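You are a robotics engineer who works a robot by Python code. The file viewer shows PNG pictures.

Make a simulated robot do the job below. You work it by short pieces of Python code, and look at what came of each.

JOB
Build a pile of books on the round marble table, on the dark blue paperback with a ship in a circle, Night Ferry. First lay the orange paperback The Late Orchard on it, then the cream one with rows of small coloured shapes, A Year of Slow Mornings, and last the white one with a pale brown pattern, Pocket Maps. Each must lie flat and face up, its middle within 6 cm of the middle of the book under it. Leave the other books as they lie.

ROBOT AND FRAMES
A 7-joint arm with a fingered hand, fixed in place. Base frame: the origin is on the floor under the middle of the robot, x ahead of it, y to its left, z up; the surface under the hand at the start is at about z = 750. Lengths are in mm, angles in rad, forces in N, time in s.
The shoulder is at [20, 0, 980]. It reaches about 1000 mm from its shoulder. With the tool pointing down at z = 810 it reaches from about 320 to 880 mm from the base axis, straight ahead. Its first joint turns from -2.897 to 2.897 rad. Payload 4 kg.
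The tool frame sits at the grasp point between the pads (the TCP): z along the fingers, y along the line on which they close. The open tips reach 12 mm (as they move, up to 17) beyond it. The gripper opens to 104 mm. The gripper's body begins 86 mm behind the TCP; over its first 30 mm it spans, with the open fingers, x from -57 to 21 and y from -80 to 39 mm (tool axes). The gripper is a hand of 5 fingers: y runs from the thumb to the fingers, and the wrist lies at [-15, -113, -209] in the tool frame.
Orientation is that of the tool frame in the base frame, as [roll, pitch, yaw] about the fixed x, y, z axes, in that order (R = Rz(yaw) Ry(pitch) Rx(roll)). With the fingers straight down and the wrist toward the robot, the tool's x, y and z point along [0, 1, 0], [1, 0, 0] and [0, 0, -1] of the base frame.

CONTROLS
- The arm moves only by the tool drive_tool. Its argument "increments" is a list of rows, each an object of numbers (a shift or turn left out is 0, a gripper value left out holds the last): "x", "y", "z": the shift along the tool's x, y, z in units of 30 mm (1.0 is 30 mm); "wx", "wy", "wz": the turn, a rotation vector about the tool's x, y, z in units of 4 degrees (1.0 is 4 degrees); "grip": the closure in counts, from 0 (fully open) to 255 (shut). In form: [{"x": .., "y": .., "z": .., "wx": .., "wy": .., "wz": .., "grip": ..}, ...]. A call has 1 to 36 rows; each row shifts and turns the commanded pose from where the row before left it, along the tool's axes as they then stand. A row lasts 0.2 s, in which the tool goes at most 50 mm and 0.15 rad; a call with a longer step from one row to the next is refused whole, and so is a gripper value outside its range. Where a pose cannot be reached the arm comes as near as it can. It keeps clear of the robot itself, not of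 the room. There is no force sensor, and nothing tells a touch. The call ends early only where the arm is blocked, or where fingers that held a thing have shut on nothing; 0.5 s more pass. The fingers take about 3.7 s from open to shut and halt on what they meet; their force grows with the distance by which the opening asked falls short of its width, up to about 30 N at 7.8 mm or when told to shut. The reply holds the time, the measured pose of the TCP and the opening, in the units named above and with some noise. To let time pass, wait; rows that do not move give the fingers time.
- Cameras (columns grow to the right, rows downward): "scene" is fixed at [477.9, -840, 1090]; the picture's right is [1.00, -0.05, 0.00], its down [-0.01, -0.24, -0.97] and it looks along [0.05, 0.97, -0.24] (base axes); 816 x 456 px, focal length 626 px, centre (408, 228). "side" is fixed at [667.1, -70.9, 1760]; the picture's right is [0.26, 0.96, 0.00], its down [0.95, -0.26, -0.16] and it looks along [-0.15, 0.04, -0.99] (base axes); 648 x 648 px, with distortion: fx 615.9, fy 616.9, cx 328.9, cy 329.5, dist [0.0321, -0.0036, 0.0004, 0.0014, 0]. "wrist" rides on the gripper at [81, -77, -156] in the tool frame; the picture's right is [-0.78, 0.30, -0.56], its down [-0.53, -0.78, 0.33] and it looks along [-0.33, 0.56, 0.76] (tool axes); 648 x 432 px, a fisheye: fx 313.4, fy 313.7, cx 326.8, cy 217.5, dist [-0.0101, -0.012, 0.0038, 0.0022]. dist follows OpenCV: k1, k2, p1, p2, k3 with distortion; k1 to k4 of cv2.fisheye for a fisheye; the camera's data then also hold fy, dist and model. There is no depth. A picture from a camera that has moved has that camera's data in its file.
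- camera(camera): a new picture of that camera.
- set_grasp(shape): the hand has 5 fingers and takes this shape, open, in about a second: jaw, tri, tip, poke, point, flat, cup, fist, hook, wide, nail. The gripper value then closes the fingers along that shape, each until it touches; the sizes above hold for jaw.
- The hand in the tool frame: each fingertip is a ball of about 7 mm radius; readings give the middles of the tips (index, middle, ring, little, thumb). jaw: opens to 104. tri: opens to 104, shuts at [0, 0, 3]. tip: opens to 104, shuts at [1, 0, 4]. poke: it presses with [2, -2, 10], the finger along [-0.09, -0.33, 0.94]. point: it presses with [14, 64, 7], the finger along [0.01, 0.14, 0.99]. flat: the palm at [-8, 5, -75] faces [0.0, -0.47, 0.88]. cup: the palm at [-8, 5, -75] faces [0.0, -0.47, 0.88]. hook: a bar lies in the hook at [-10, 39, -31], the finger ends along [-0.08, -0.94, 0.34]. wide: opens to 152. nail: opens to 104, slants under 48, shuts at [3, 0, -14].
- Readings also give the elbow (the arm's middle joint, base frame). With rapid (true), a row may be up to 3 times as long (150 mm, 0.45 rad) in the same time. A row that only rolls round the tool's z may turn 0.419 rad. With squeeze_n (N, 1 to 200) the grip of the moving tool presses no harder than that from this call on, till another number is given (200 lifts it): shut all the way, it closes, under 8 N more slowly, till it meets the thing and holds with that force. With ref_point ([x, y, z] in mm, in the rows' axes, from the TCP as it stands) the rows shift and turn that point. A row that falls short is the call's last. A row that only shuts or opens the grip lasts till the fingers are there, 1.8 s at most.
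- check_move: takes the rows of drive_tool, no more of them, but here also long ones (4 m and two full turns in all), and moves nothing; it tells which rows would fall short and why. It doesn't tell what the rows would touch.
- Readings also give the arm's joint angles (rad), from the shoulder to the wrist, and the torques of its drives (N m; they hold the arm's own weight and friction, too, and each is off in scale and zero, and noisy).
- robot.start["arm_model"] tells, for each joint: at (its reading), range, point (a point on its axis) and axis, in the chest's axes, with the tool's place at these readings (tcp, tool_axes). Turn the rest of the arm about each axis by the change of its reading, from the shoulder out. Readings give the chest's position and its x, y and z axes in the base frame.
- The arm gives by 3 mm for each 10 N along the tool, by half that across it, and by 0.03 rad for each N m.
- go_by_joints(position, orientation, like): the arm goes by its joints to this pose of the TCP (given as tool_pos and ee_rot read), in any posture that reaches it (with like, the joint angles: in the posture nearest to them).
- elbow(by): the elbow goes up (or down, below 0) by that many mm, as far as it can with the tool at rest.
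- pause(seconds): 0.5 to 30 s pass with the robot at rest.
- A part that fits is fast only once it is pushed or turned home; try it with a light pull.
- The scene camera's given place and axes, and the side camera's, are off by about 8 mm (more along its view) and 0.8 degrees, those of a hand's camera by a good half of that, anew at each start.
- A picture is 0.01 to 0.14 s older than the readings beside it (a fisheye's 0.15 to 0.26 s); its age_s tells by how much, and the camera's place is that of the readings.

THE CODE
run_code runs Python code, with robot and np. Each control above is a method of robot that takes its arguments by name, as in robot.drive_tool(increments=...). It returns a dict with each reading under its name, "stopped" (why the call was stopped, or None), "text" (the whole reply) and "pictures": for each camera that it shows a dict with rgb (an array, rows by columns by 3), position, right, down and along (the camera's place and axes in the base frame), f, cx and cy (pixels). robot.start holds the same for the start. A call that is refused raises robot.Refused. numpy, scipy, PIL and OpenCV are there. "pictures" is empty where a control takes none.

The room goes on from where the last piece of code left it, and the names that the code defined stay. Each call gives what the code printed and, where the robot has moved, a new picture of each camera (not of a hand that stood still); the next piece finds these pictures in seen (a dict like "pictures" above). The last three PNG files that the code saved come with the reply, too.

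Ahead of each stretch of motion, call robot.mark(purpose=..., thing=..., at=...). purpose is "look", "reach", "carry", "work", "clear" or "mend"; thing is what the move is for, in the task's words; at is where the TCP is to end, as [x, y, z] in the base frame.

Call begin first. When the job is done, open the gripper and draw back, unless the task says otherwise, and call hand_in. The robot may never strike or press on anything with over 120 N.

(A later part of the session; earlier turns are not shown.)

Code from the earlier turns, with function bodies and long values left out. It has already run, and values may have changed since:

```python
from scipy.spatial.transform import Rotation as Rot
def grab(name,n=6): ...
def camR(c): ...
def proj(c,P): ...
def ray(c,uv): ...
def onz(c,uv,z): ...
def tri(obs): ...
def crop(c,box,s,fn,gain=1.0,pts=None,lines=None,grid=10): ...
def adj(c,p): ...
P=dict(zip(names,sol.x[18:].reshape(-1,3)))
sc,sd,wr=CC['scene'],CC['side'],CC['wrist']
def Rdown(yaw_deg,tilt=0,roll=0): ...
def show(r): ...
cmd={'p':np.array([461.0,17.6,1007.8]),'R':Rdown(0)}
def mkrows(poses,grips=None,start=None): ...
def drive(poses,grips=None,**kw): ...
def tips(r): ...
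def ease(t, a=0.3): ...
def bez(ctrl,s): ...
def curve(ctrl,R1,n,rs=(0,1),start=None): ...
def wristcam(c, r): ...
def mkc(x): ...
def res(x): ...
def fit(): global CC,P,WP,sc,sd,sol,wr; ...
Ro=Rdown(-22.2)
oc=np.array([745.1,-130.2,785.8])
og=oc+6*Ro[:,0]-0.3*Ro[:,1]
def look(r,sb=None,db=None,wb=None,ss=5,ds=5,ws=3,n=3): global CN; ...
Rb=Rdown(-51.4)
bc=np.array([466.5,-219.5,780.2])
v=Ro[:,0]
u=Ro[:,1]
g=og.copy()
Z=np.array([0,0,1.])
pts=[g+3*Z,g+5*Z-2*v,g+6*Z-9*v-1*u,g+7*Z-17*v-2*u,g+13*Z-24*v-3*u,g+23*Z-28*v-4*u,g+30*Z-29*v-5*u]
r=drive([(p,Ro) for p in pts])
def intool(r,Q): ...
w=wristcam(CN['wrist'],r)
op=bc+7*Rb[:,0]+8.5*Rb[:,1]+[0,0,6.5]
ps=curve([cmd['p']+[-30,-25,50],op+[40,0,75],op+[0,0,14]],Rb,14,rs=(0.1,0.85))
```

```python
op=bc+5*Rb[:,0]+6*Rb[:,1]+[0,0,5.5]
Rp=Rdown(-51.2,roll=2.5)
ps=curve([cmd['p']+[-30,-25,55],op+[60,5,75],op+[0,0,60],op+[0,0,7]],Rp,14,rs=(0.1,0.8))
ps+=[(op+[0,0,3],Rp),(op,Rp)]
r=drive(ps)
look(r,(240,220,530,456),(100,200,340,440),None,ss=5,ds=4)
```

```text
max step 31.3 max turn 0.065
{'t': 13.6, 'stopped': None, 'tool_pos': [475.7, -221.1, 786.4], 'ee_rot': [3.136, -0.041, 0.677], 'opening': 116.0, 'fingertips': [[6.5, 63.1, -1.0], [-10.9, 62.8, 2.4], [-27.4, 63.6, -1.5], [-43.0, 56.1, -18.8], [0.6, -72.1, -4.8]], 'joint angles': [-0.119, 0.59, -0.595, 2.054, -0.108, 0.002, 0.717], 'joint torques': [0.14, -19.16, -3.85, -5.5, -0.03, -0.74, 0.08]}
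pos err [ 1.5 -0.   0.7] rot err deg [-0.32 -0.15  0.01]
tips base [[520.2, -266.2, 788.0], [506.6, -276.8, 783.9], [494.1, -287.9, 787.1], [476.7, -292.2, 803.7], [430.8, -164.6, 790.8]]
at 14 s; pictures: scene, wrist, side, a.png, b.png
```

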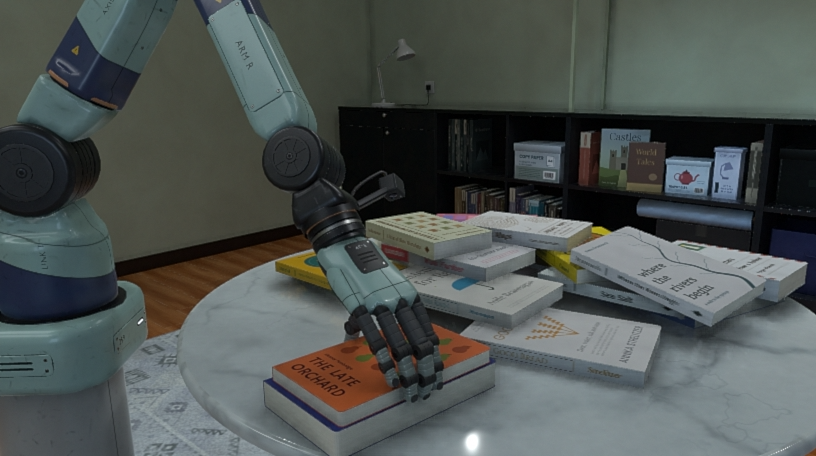

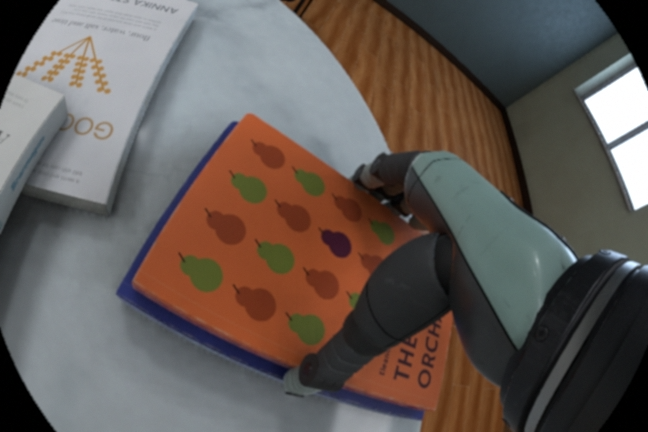

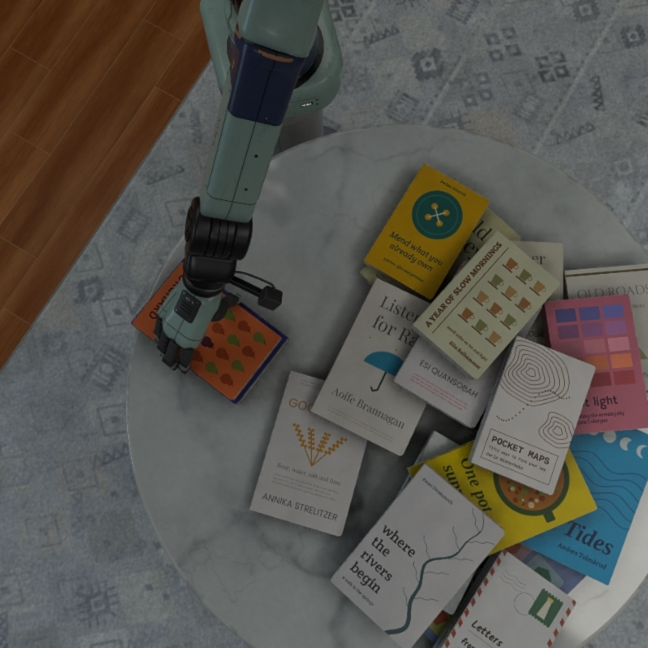

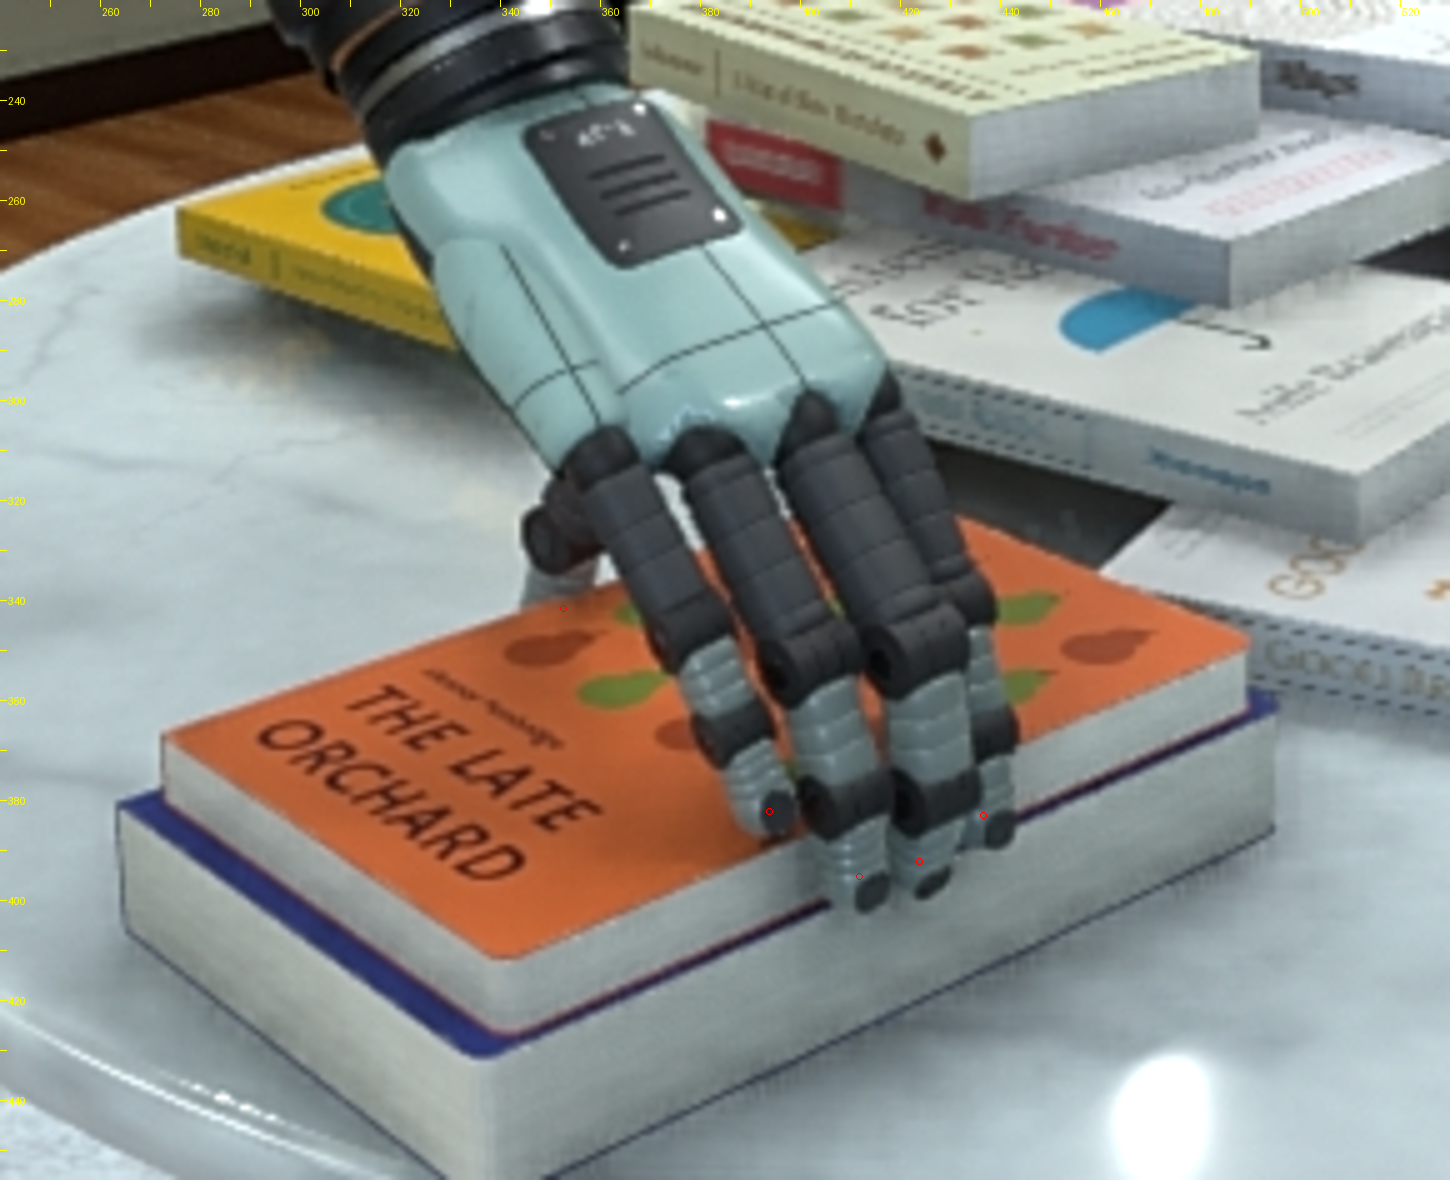

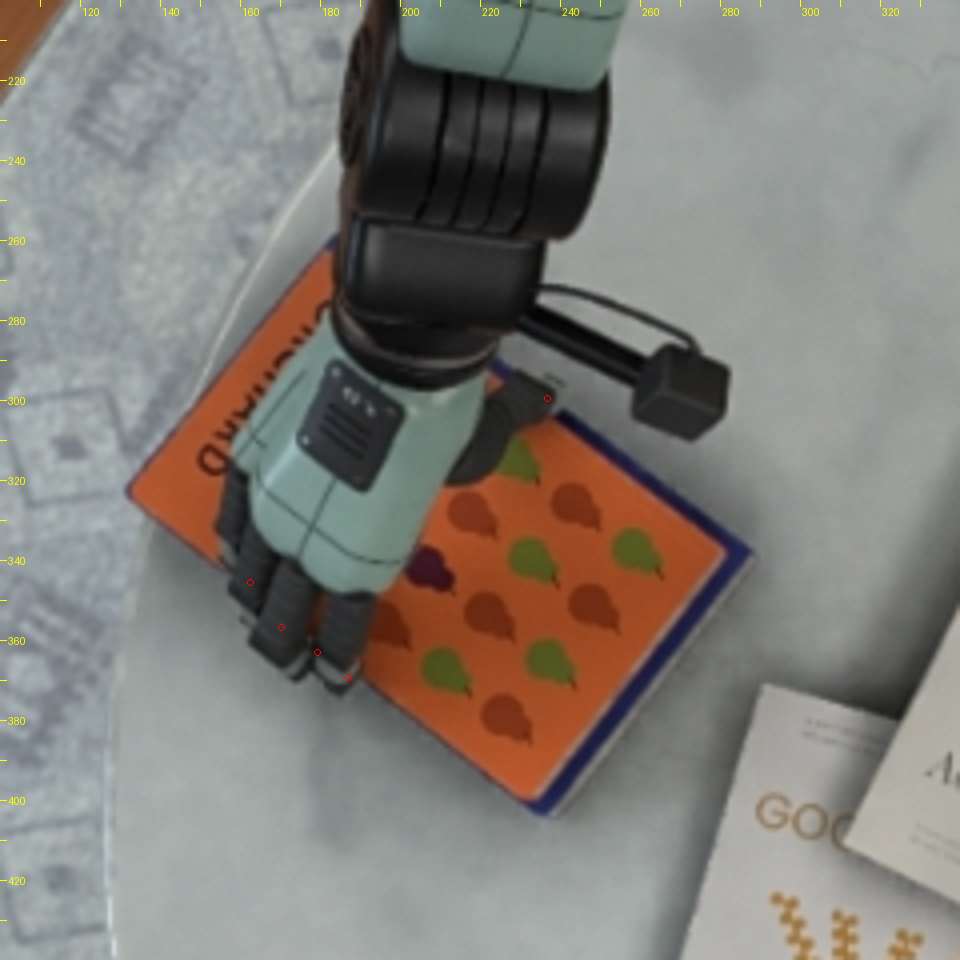

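```python
cc=np.mean([P[n] for n in['c_n','c_r','c_f','c_l']],0); Rc=Rdown(33.5); cu,cv_=Rc[:,1],Rc[:,0]
def incream(Q): d=np.array(Q)-cc; return np.array([d@cu,d@cv_,Q[2]]).round(1)
for n in['p_l','p_f','p_n','c_r','c_f','e_n','e_r']: print(n,incream(P[n]))
print('pink',incream(onz(sd,(545,301),812)),incream(onz(sd,(552,347),812)))
print('pink far',tri([(sd,(628,294.5)),(wr,(51.5,65)),(sc,(436.5,213.5))]))
skew=8
Rg=Rdown(33.5-180+skew)
th=cc+76*cu+12*cv_   # thumb tip
cg=th+76*Rg[:,1]; cg[2]=824; print('TCP',cg,incream(cg))
st=(cmd['p']+[0,0,30],cmd['R'])
ps=curve([cmd['p']+[0,0,170],np.array([520,0,960]),cg+[0,0,150],cg+[0,0,32]],Rg,22,rs=(0.15,0.9))
print(np.array([p for p,_ in ps]).round())
print(robot.check_move(increments=mkrows(ps+[(cg,Rg)]))['text'])
```

```text
p_l [ 65.2  -6.4 835.6]
p_f [182.4  35.7 833.9]
p_n [ 133.8 -195.4  834.8]
c_r [ 62.4 -99.3 840.4]
c_f [ 62.2  99.5 839.2]
e_n [ -26.7 -179.   811.5]
e_r [ 109.3 -153.4  811.7]
pink [ 65.4  72.4 812. ] [118.8  23.4 812. ]
pink far (array([579.28473527, 429.60156685, 810.66608375]), [array([-0.7,  0. ]), array([-0.5, -0.3]), array([0.3, 0.1])])
TCP [542.96750502 208.11370605 824.        ] [7.00e-01 1.40e+00 8.24e+02]
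max step 36.3 max turn 0.115
[[ 474. -221.  788.]
 [ 474. -221.  797.]
 [ 475. -219.  810.]
 [ 475. -215.  829.]
 [ 477. -205.  852.]
 [ 481. -187.  876.]
 [ 486. -160.  898.]
 [ 492. -129.  916.]
 [ 498.  -95.  928.]
 [ 504.  -61.  937.]
 [ 509.  -25.  943.]
 [ 515.   10.  946.]
 [ 521.   46.  947.]
 [ 526.   82.  945.]
 [ 531.  118.  939.]
 [ 536.  151.  929.]
 [ 539.  178.  915.]
 [ 541.  195.  897.]
 [ 543.  204.  880.]
 [ 543.  207.  867.]
 [ 543.  208.  859.]
 [ 543.  208.  856.]]
every row is in reach
fingertips at the last pose, as now bent (base frame): [[499.0, 161.0, 825.0], [489.0, 174.0, 822.0], [478.0, 186.0, 825.0], [473.0, 203.0, 843.0], [598.0, 255.0, 828.0]]
at 14 s; pictures: scene, wrist, side
```

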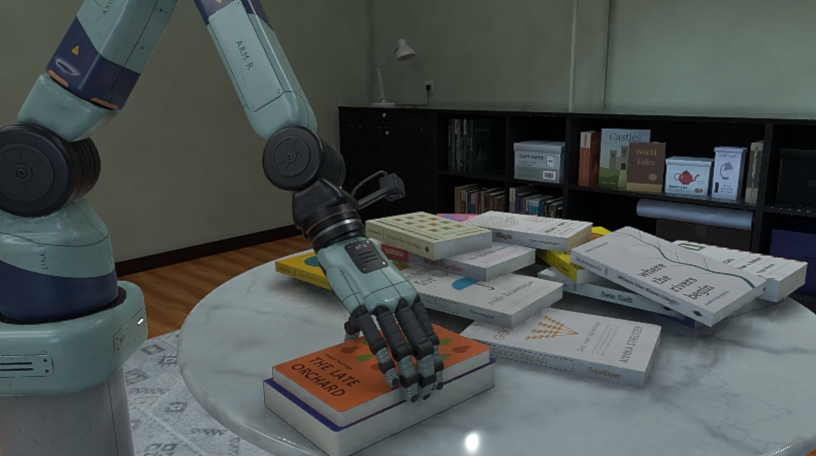

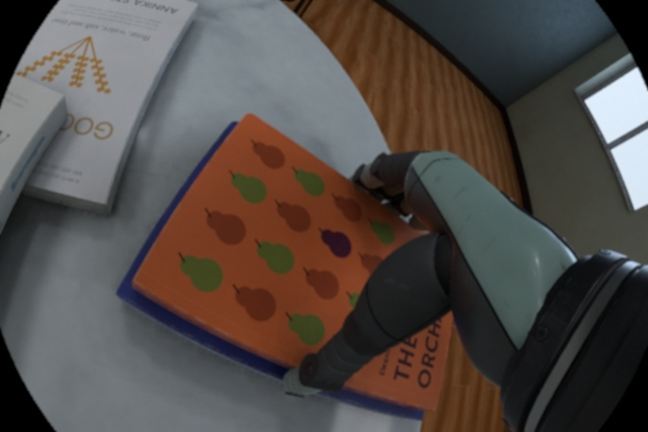

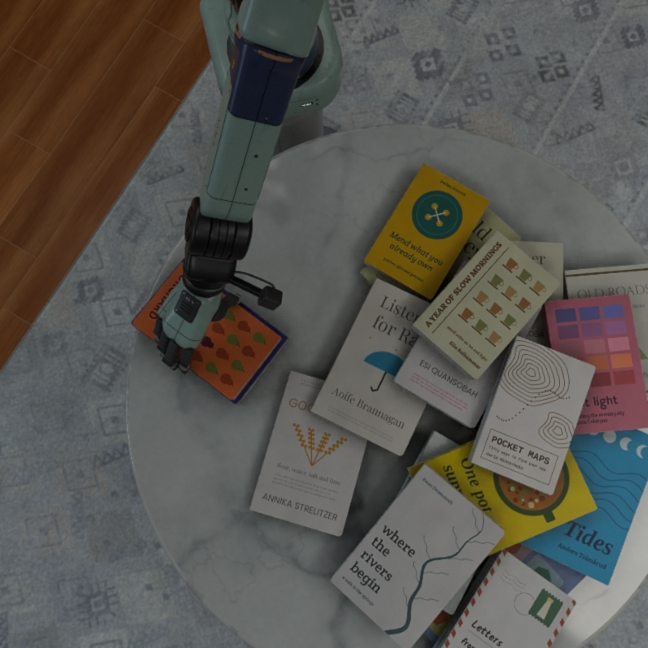

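```python
p0=cmd['p'].copy()
hov=cg.copy(); hov[2]=848
ps=curve([p0+[0,0,170],np.array([520,0,960]),cg+[0,0,150],hov],Rg,22,rs=(0.18,0.9))
robot.mark(purpose='clear',thing='the orange paperback The Late Orchard',at=[float(v) for v in p0.round()])
r=drive([(p0,cmd['R'])],[18])
assert r['opening']>135
robot.mark(purpose='reach',thing='the cream paperback A Year of Slow Mornings',at=[float(v) for v in cg.round()])
r=drive(ps)
look(r,(340,110,600,310),(400,180,648,430),None,ss=5,ds=4)
w=wristcam(CN['wrist'],r); T=tips(r)
crop(CN['wrist'],(60,60,560,432),3,'c.png',1.3,pts=np.r_[proj(w,T),proj(w,[P[n] for n in('c_n','c_r','c_f','c_l','p_l','e_n','e_r')])])
```

```text
max step 36.6 max turn 0.12
{'t': 14.8, 'stopped': None, 'tool_pos': [474.7, -220.9, 785.8], 'ee_rot': [3.14, -0.043, 0.678], 'opening': 141.4, 'fingertips': [[5.6, 77.2, -10.0], [-11.0, 78.4, -8.6], [-27.5, 78.5, -12.8], [-44.3, 73.7, -32.9], [-0.7, -79.4, -10.3]], 'joint angles': [-0.106, 0.588, -0.585, 2.053, -0.11, 0.003, 0.714], 'joint torques': [1.29, -21.04, -3.05, -6.4, -0.08, -0.86, 0.0]}
pos err [0.5 0.2 0.1] rot err deg [-0.09 -0.04 -0.05]
tips base [[527.1, -277.8, 796.2], [515.0, -289.1, 794.0], [502.1, -299.6, 797.5], [485.3, -306.9, 816.9], [424.0, -159.8, 795.9]]
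{'t': 19.6, 'stopped': None, 'tool_pos': [543.4, 207.6, 848.4], 'ee_rot': [3.139, 0.003, -0.842], 'opening': 141.3, 'fingertips': [[5.6, 77.2, -10.0], [-11.0, 78.4, -8.6], [-27.5, 78.5, -12.8], [-44.3, 73.7, -32.9], [-0.7, -79.4, -10.3]], 'joint angles': [-0.843, 1.14, -0.927, 0.972, 0.459, 1.881, 2.496], 'joint torques': [0.98, -31.46, -5.97, -5.65, -0.39, 0.76, 0.05]}
pos err [ 0.4 -0.5  0.4] rot err deg [-0.15 -0.17 -0.26]
tips base [[489.6, 152.0, 858.6], [477.6, 163.6, 857.2], [466.6, 175.8, 861.5], [459.0, 191.5, 881.6], [602.2, 261.0, 858.5]]
at 20 s; pictures: scene, wrist, side, a.png, b.png, c.png
```

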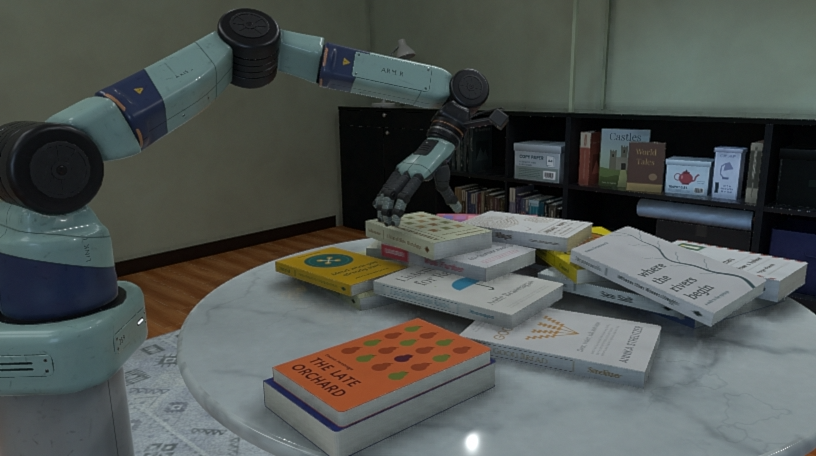

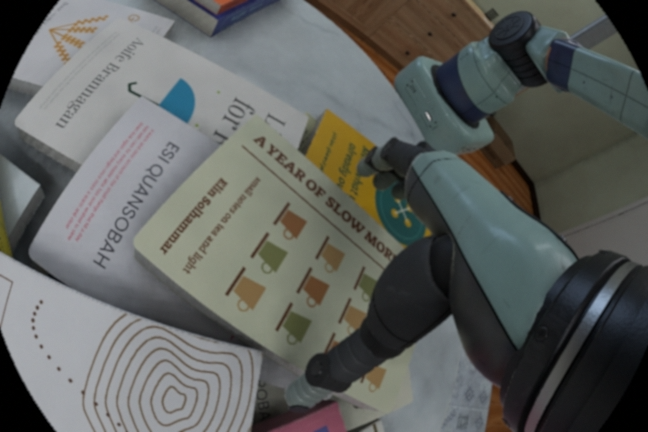

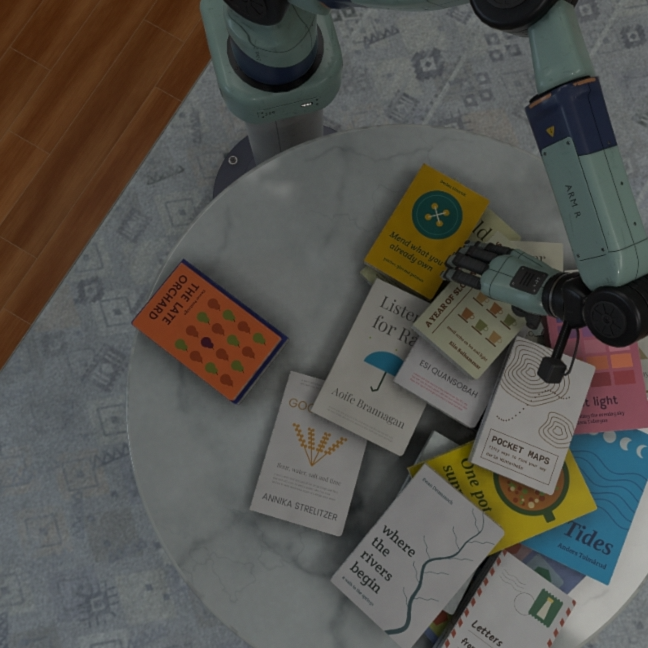

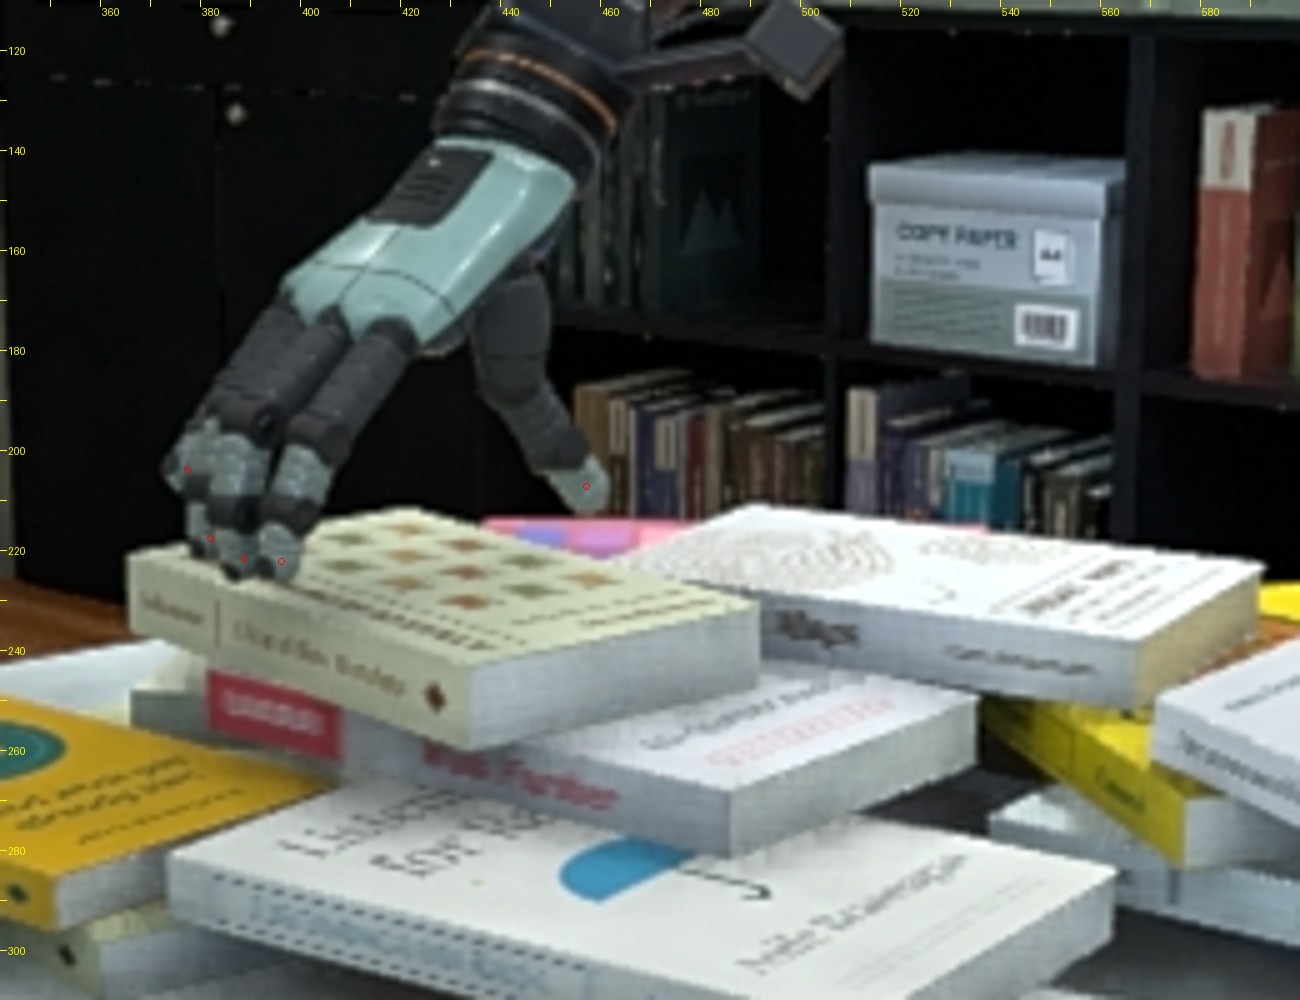

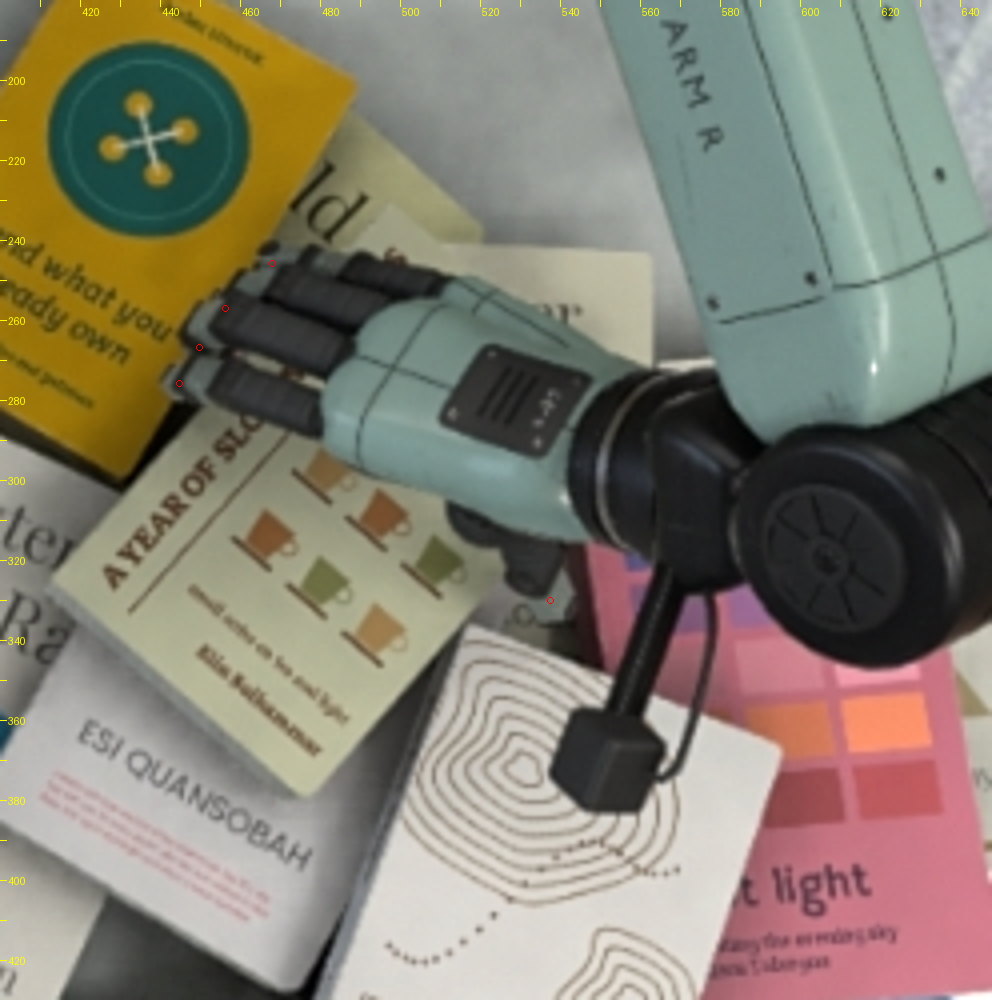

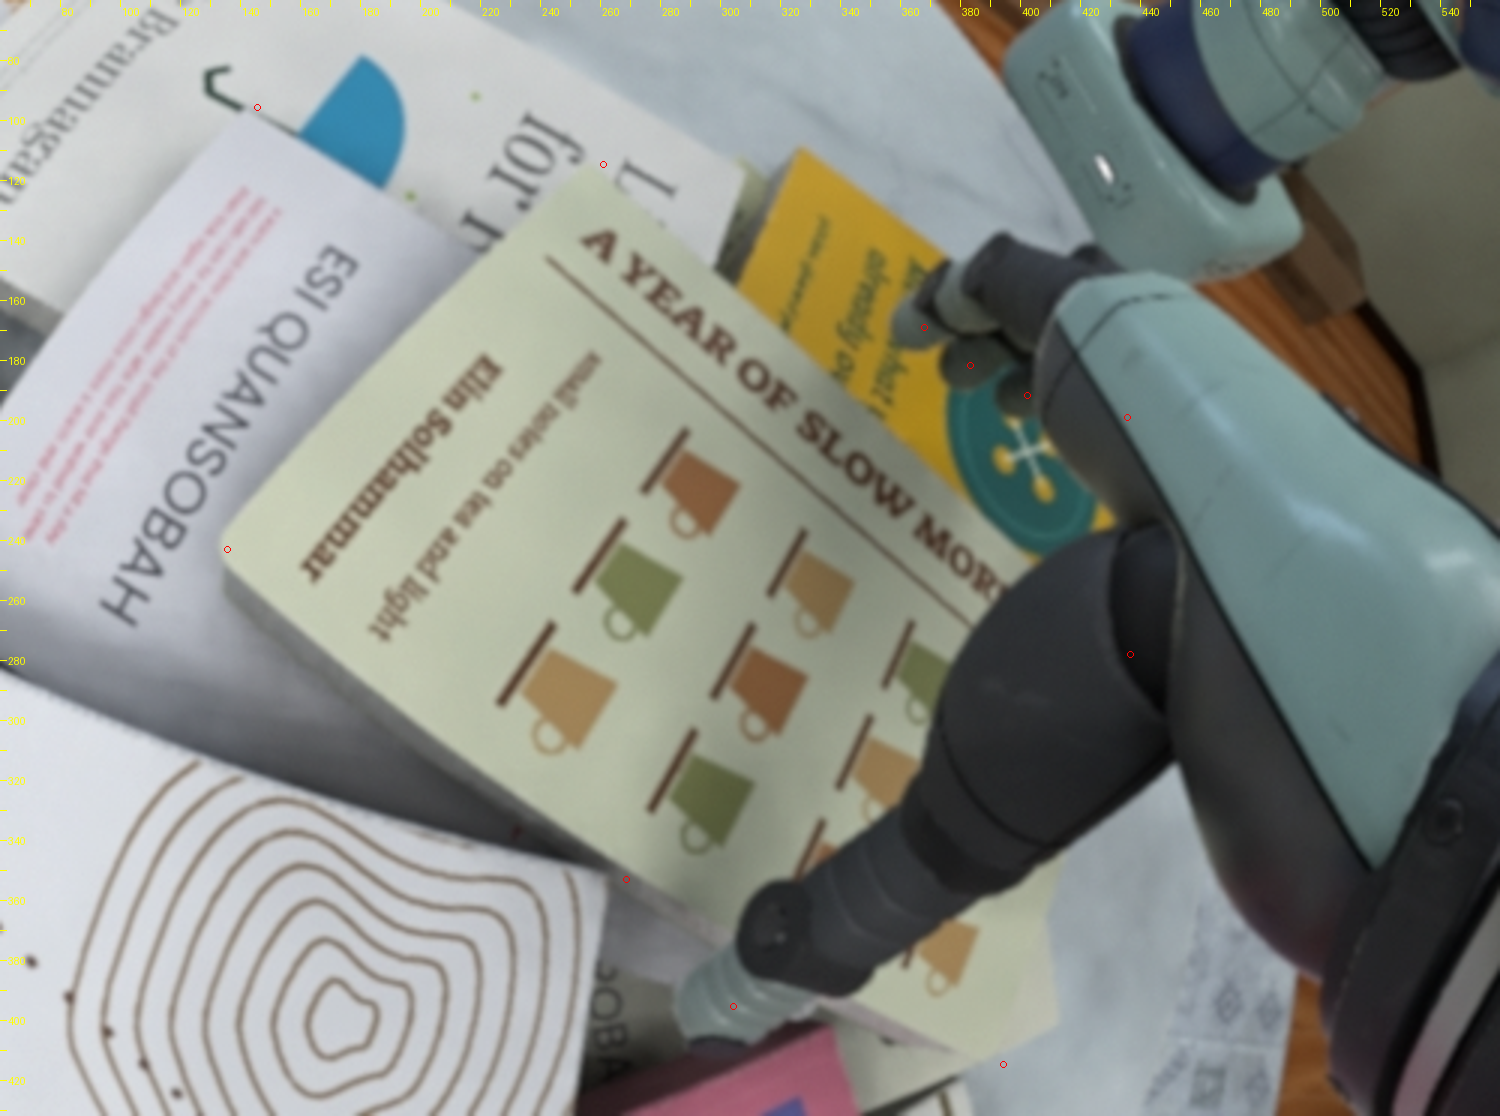

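```python
print([incream(t) for t in tips(r)])
cg2=cg.copy(); cg2[2]=824.8
ps=curve([cg2],Rg,4)
r=drive(ps+[ps[-1]],[None]*4+[255],squeeze_n=28)
print([incream(t) for t in tips(r)])
look(r,(340,130,600,310),(400,200,620,420),(60,60,560,432),ss=5,ds=4)
```

```text
[array([-74.7, -15.9, 858.6]), array([-7.830e+01,  4.000e-01,  8.572e+02]), array([-80.8,  16.7, 861.5]), array([-78.4,  33.9, 881.6]), array([ 79.3,  12.8, 858.5])]
max step 8.1 max turn 0.0
{'t': 22.6, 'stopped': None, 'tool_pos': [542.0, 207.3, 826.9], 'ee_rot': [3.137, 0.001, -0.842], 'opening': 119.6, 'fingertips': [[5.9, 69.0, -2.9], [-11.0, 65.1, 0.9], [-27.3, 63.0, -0.8], [-43.3, 58.4, -20.0], [1.8, -71.1, -4.0]], 'joint angles': [-0.853, 1.173, -0.939, 0.99, 0.487, 1.85, 2.491], 'joint torques': [0.75, -29.74, -5.67, -5.9, -0.13, -0.05, 0.0]}
pos err [-1.  -0.8  2.1] rot err deg [-0.26 -0.06 -0.26]
tips base [[494.5, 157.0, 830.1], [486.1, 172.1, 826.3], [476.8, 185.7, 828.0], [469.7, 200.8, 847.2], [596.3, 253.3, 830.6]]
[array([-67.9, -14.5, 830.1]), array([-66.5,   2.8, 826.3]), array([-66.8,  19.2, 828. ]), array([-64.4,  35.7, 847.2]), array([ 70.1,   9.7, 830.6])]
at 23 s; pictures: scene, wrist, side, a.png, b.png, c.png
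```

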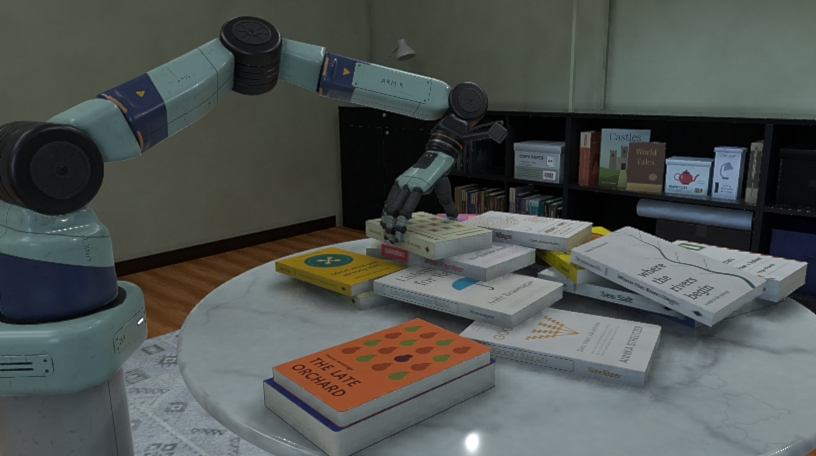

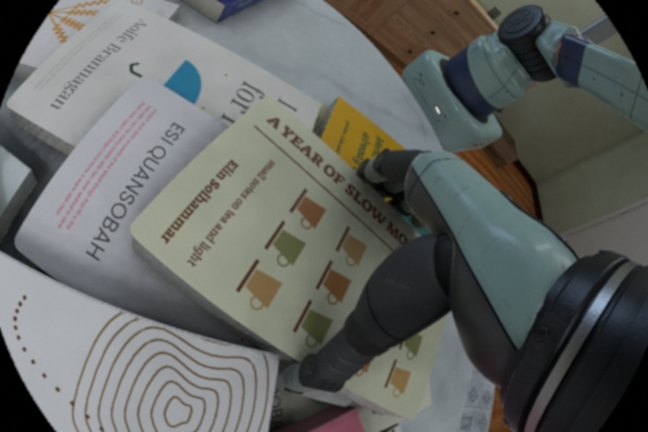

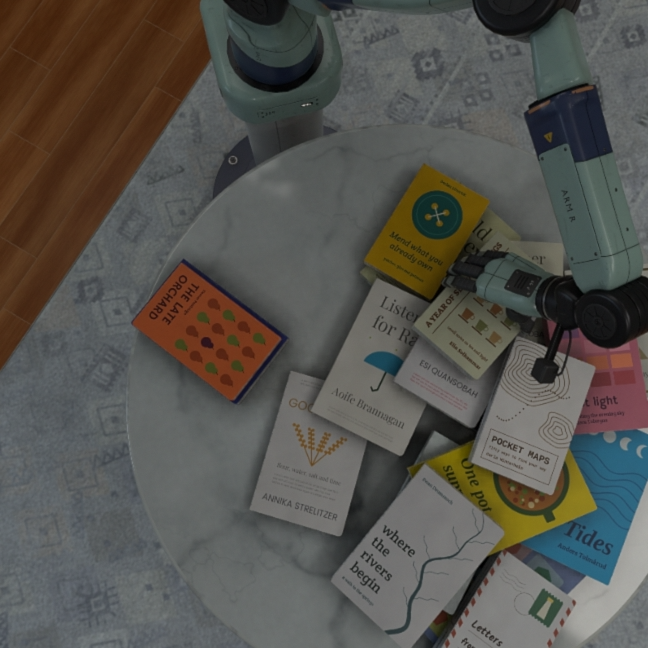

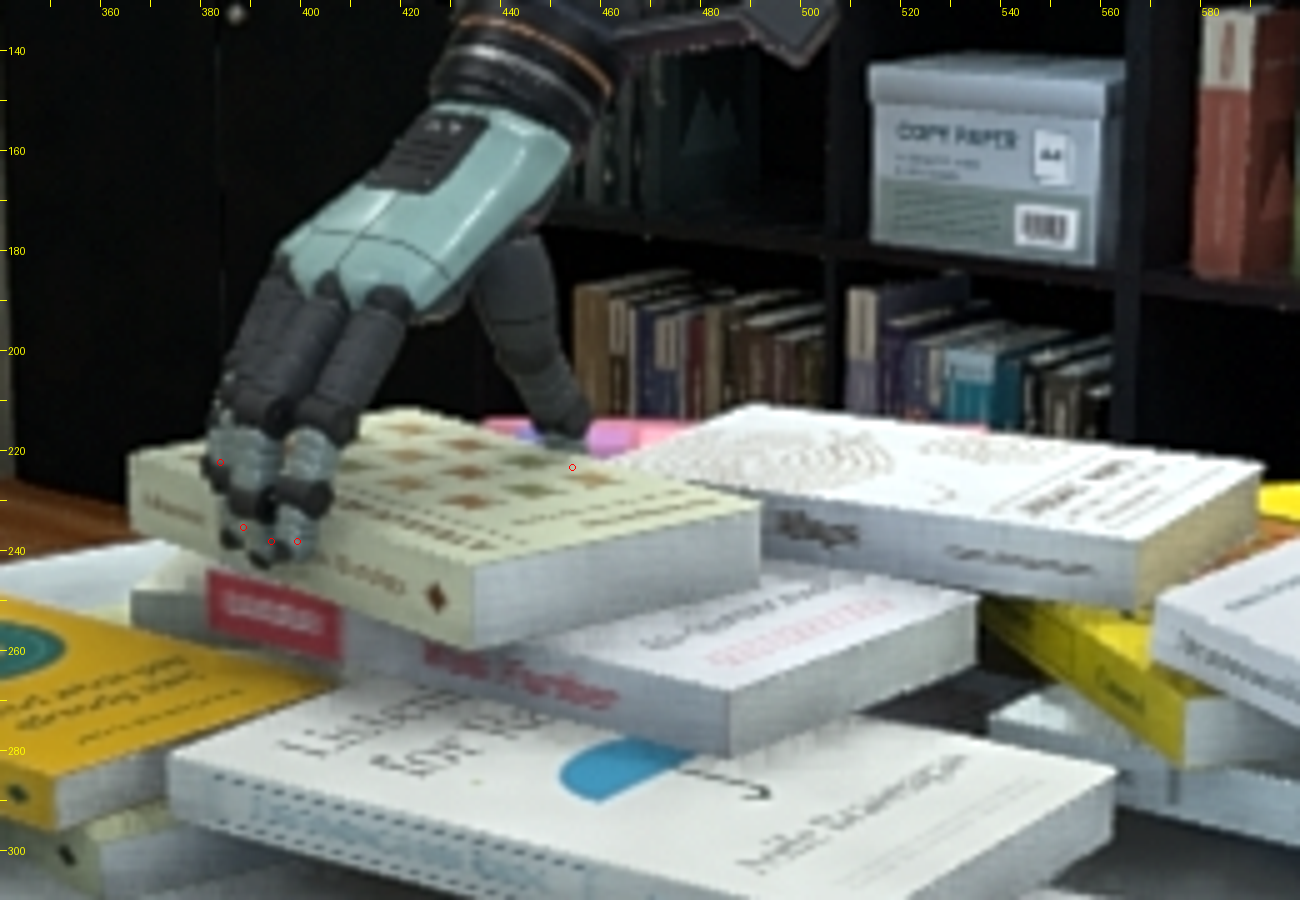

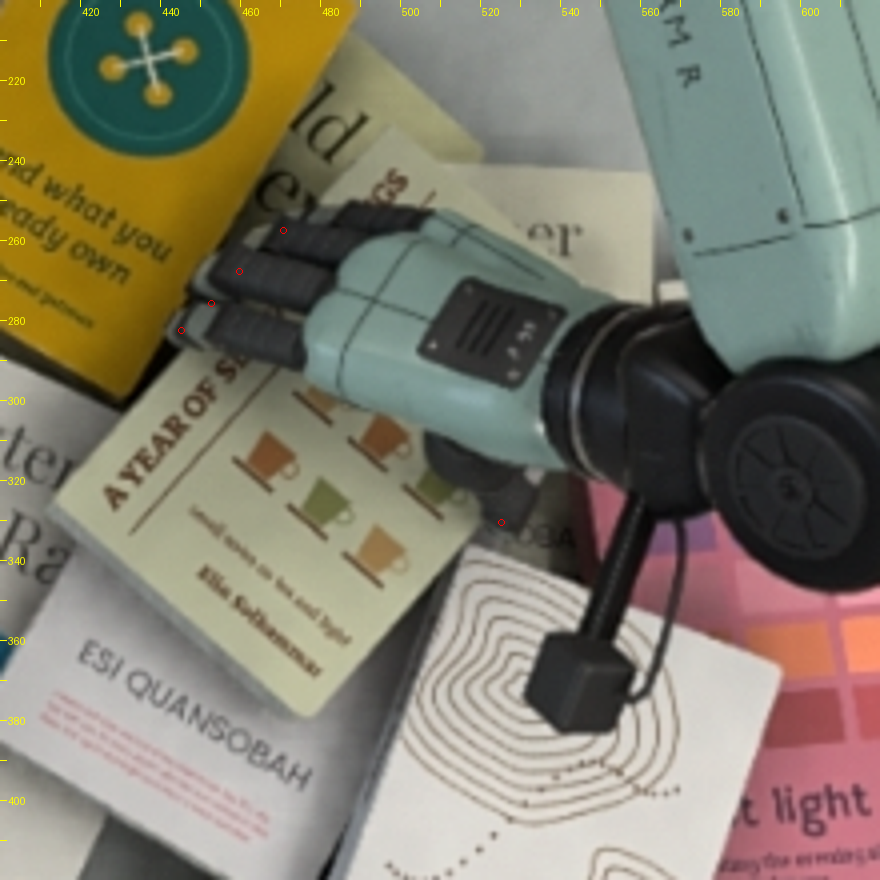

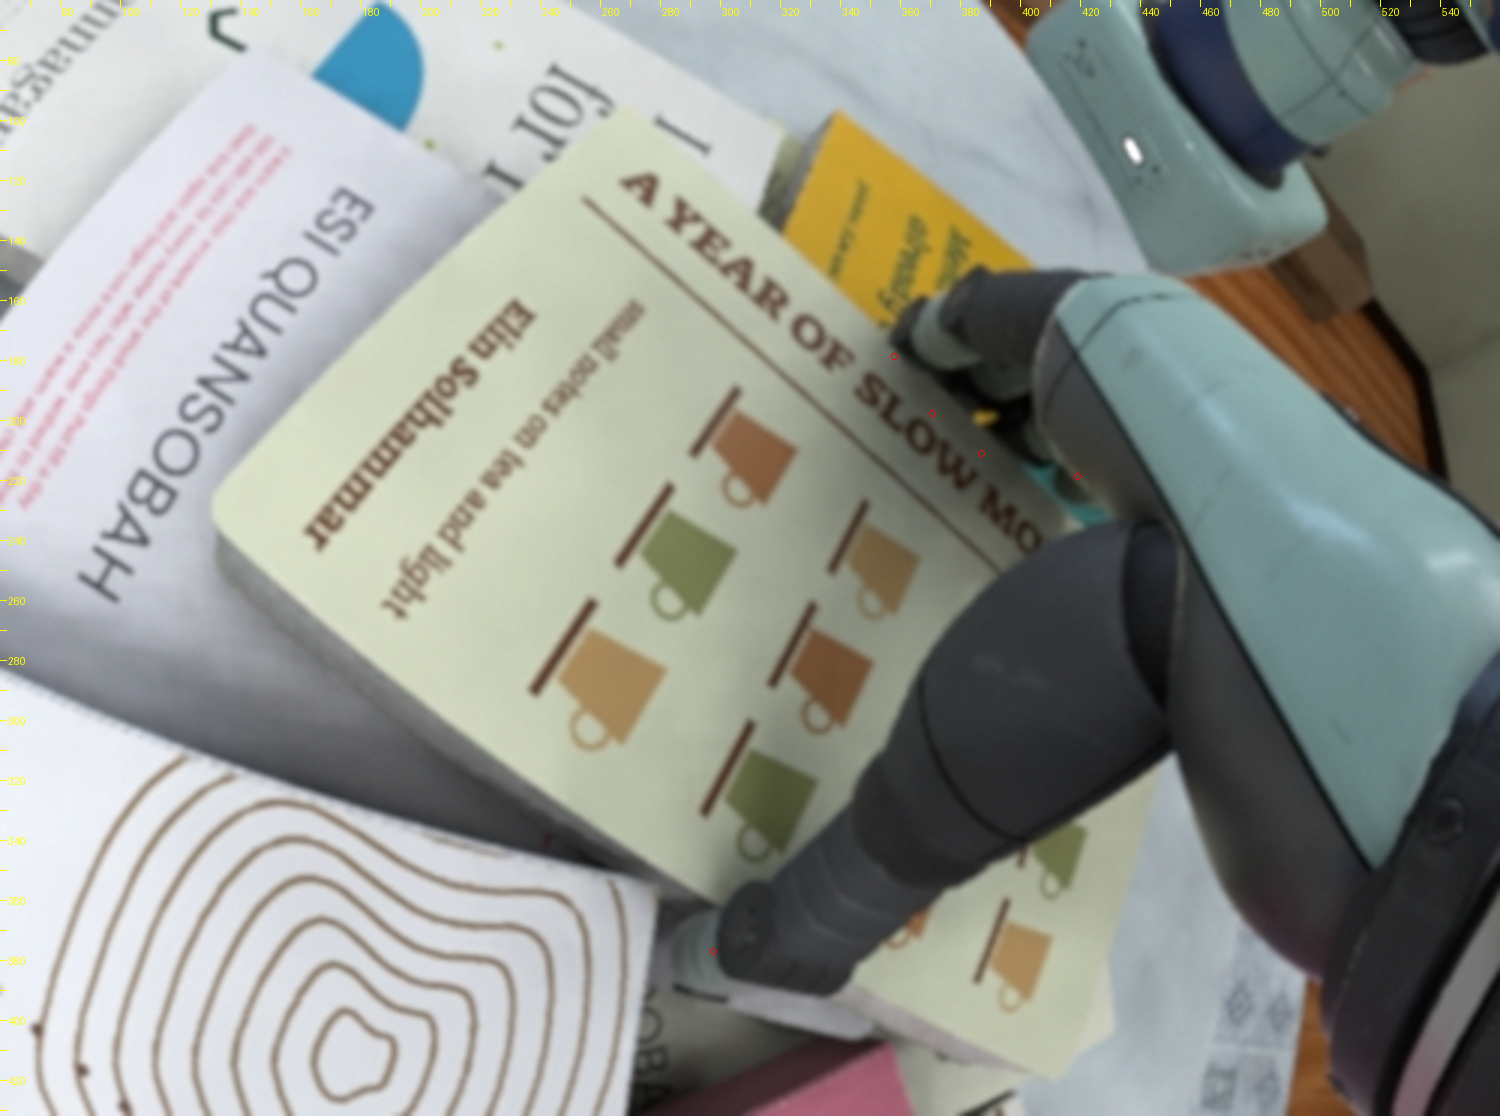

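```python
robot.mark(purpose='carry',thing='the cream paperback A Year of Slow Mornings',at=[468,-223,811])
g=cg2.copy()
pts=[g+3*Z,g+8*Z-1*cu,g+15*Z-3*cu,g+22*Z-5*cu,g+26*Z-6*cu]
r=drive([(p,Rg) for p in pts])
look(r,(340,130,560,290),(390,200,610,420),(60,60,560,432),ss=6,ds=4)
```

```text
{'t': 24.6, 'stopped': 'stopped in row 5: the held thing left the tool; the commanded pose is now the measured one', 'tool_pos': [537.7, 205.7, 854.5], 'ee_rot': [3.139, 0.003, -0.842], 'opening': 77.2, 'fingertips': [[6.4, 42.8, 3.5], [-10.9, 36.1, 4.5], [-27.5, 48.7, 0.2], [-43.1, 51.7, -16.8], [-0.1, -50.0, 3.8]], 'joint angles': [-0.864, 1.126, -0.951, 1.005, 0.463, 1.878, 2.478], 'joint torques': [1.09, -32.55, -6.5, -6.41, -0.54, 0.87, 0.07]}
pos err [-0.3  0.9  3.7] rot err deg [-0.15 -0.17 -0.26]
tips base [[510.0, 172.4, 851.1], [503.5, 189.8, 850.1], [483.1, 193.8, 854.5], [470.5, 203.4, 871.6], [574.9, 239.1, 850.6]]
t: 24.6
tool_pos: [537.7, 205.7, 854.5]
ee_rot: [3.139, 0.003, -0.842]
opening: 77.2
shape: wide
fingertips: [[6.4, 42.8, 3.5], [-10.9, 36.1, 4.5], [-27.5, 48.7, 0.2], [-43.1, 51.7, -16.8], [-0.1, -50.0, 3.8]]
joint angles: [-0.864, 1.126, -0.951, 1.005, 0.463, 1.878, 2.478]
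joint torques: [1.09, -32.55, -6.5, -6.41, -0.54, 0.87, 0.07]
elbow: [242.7, 259.4, 1144.1]
joints allow a turn about the tool's z of: [0.524, -6.283]
chest position: [1.0, 0.2, 980.2]
chest axes: [[1.0, 0.0, 0.0], [0.0, 1.0, 0.0], [0.0, 0.0, 1.0]]
stopped in row 5: the held thing left the tool; the commanded pose is now the measured one
at 27 s; pictures: scene, wrist, side, a.png, b.png, c.png
```

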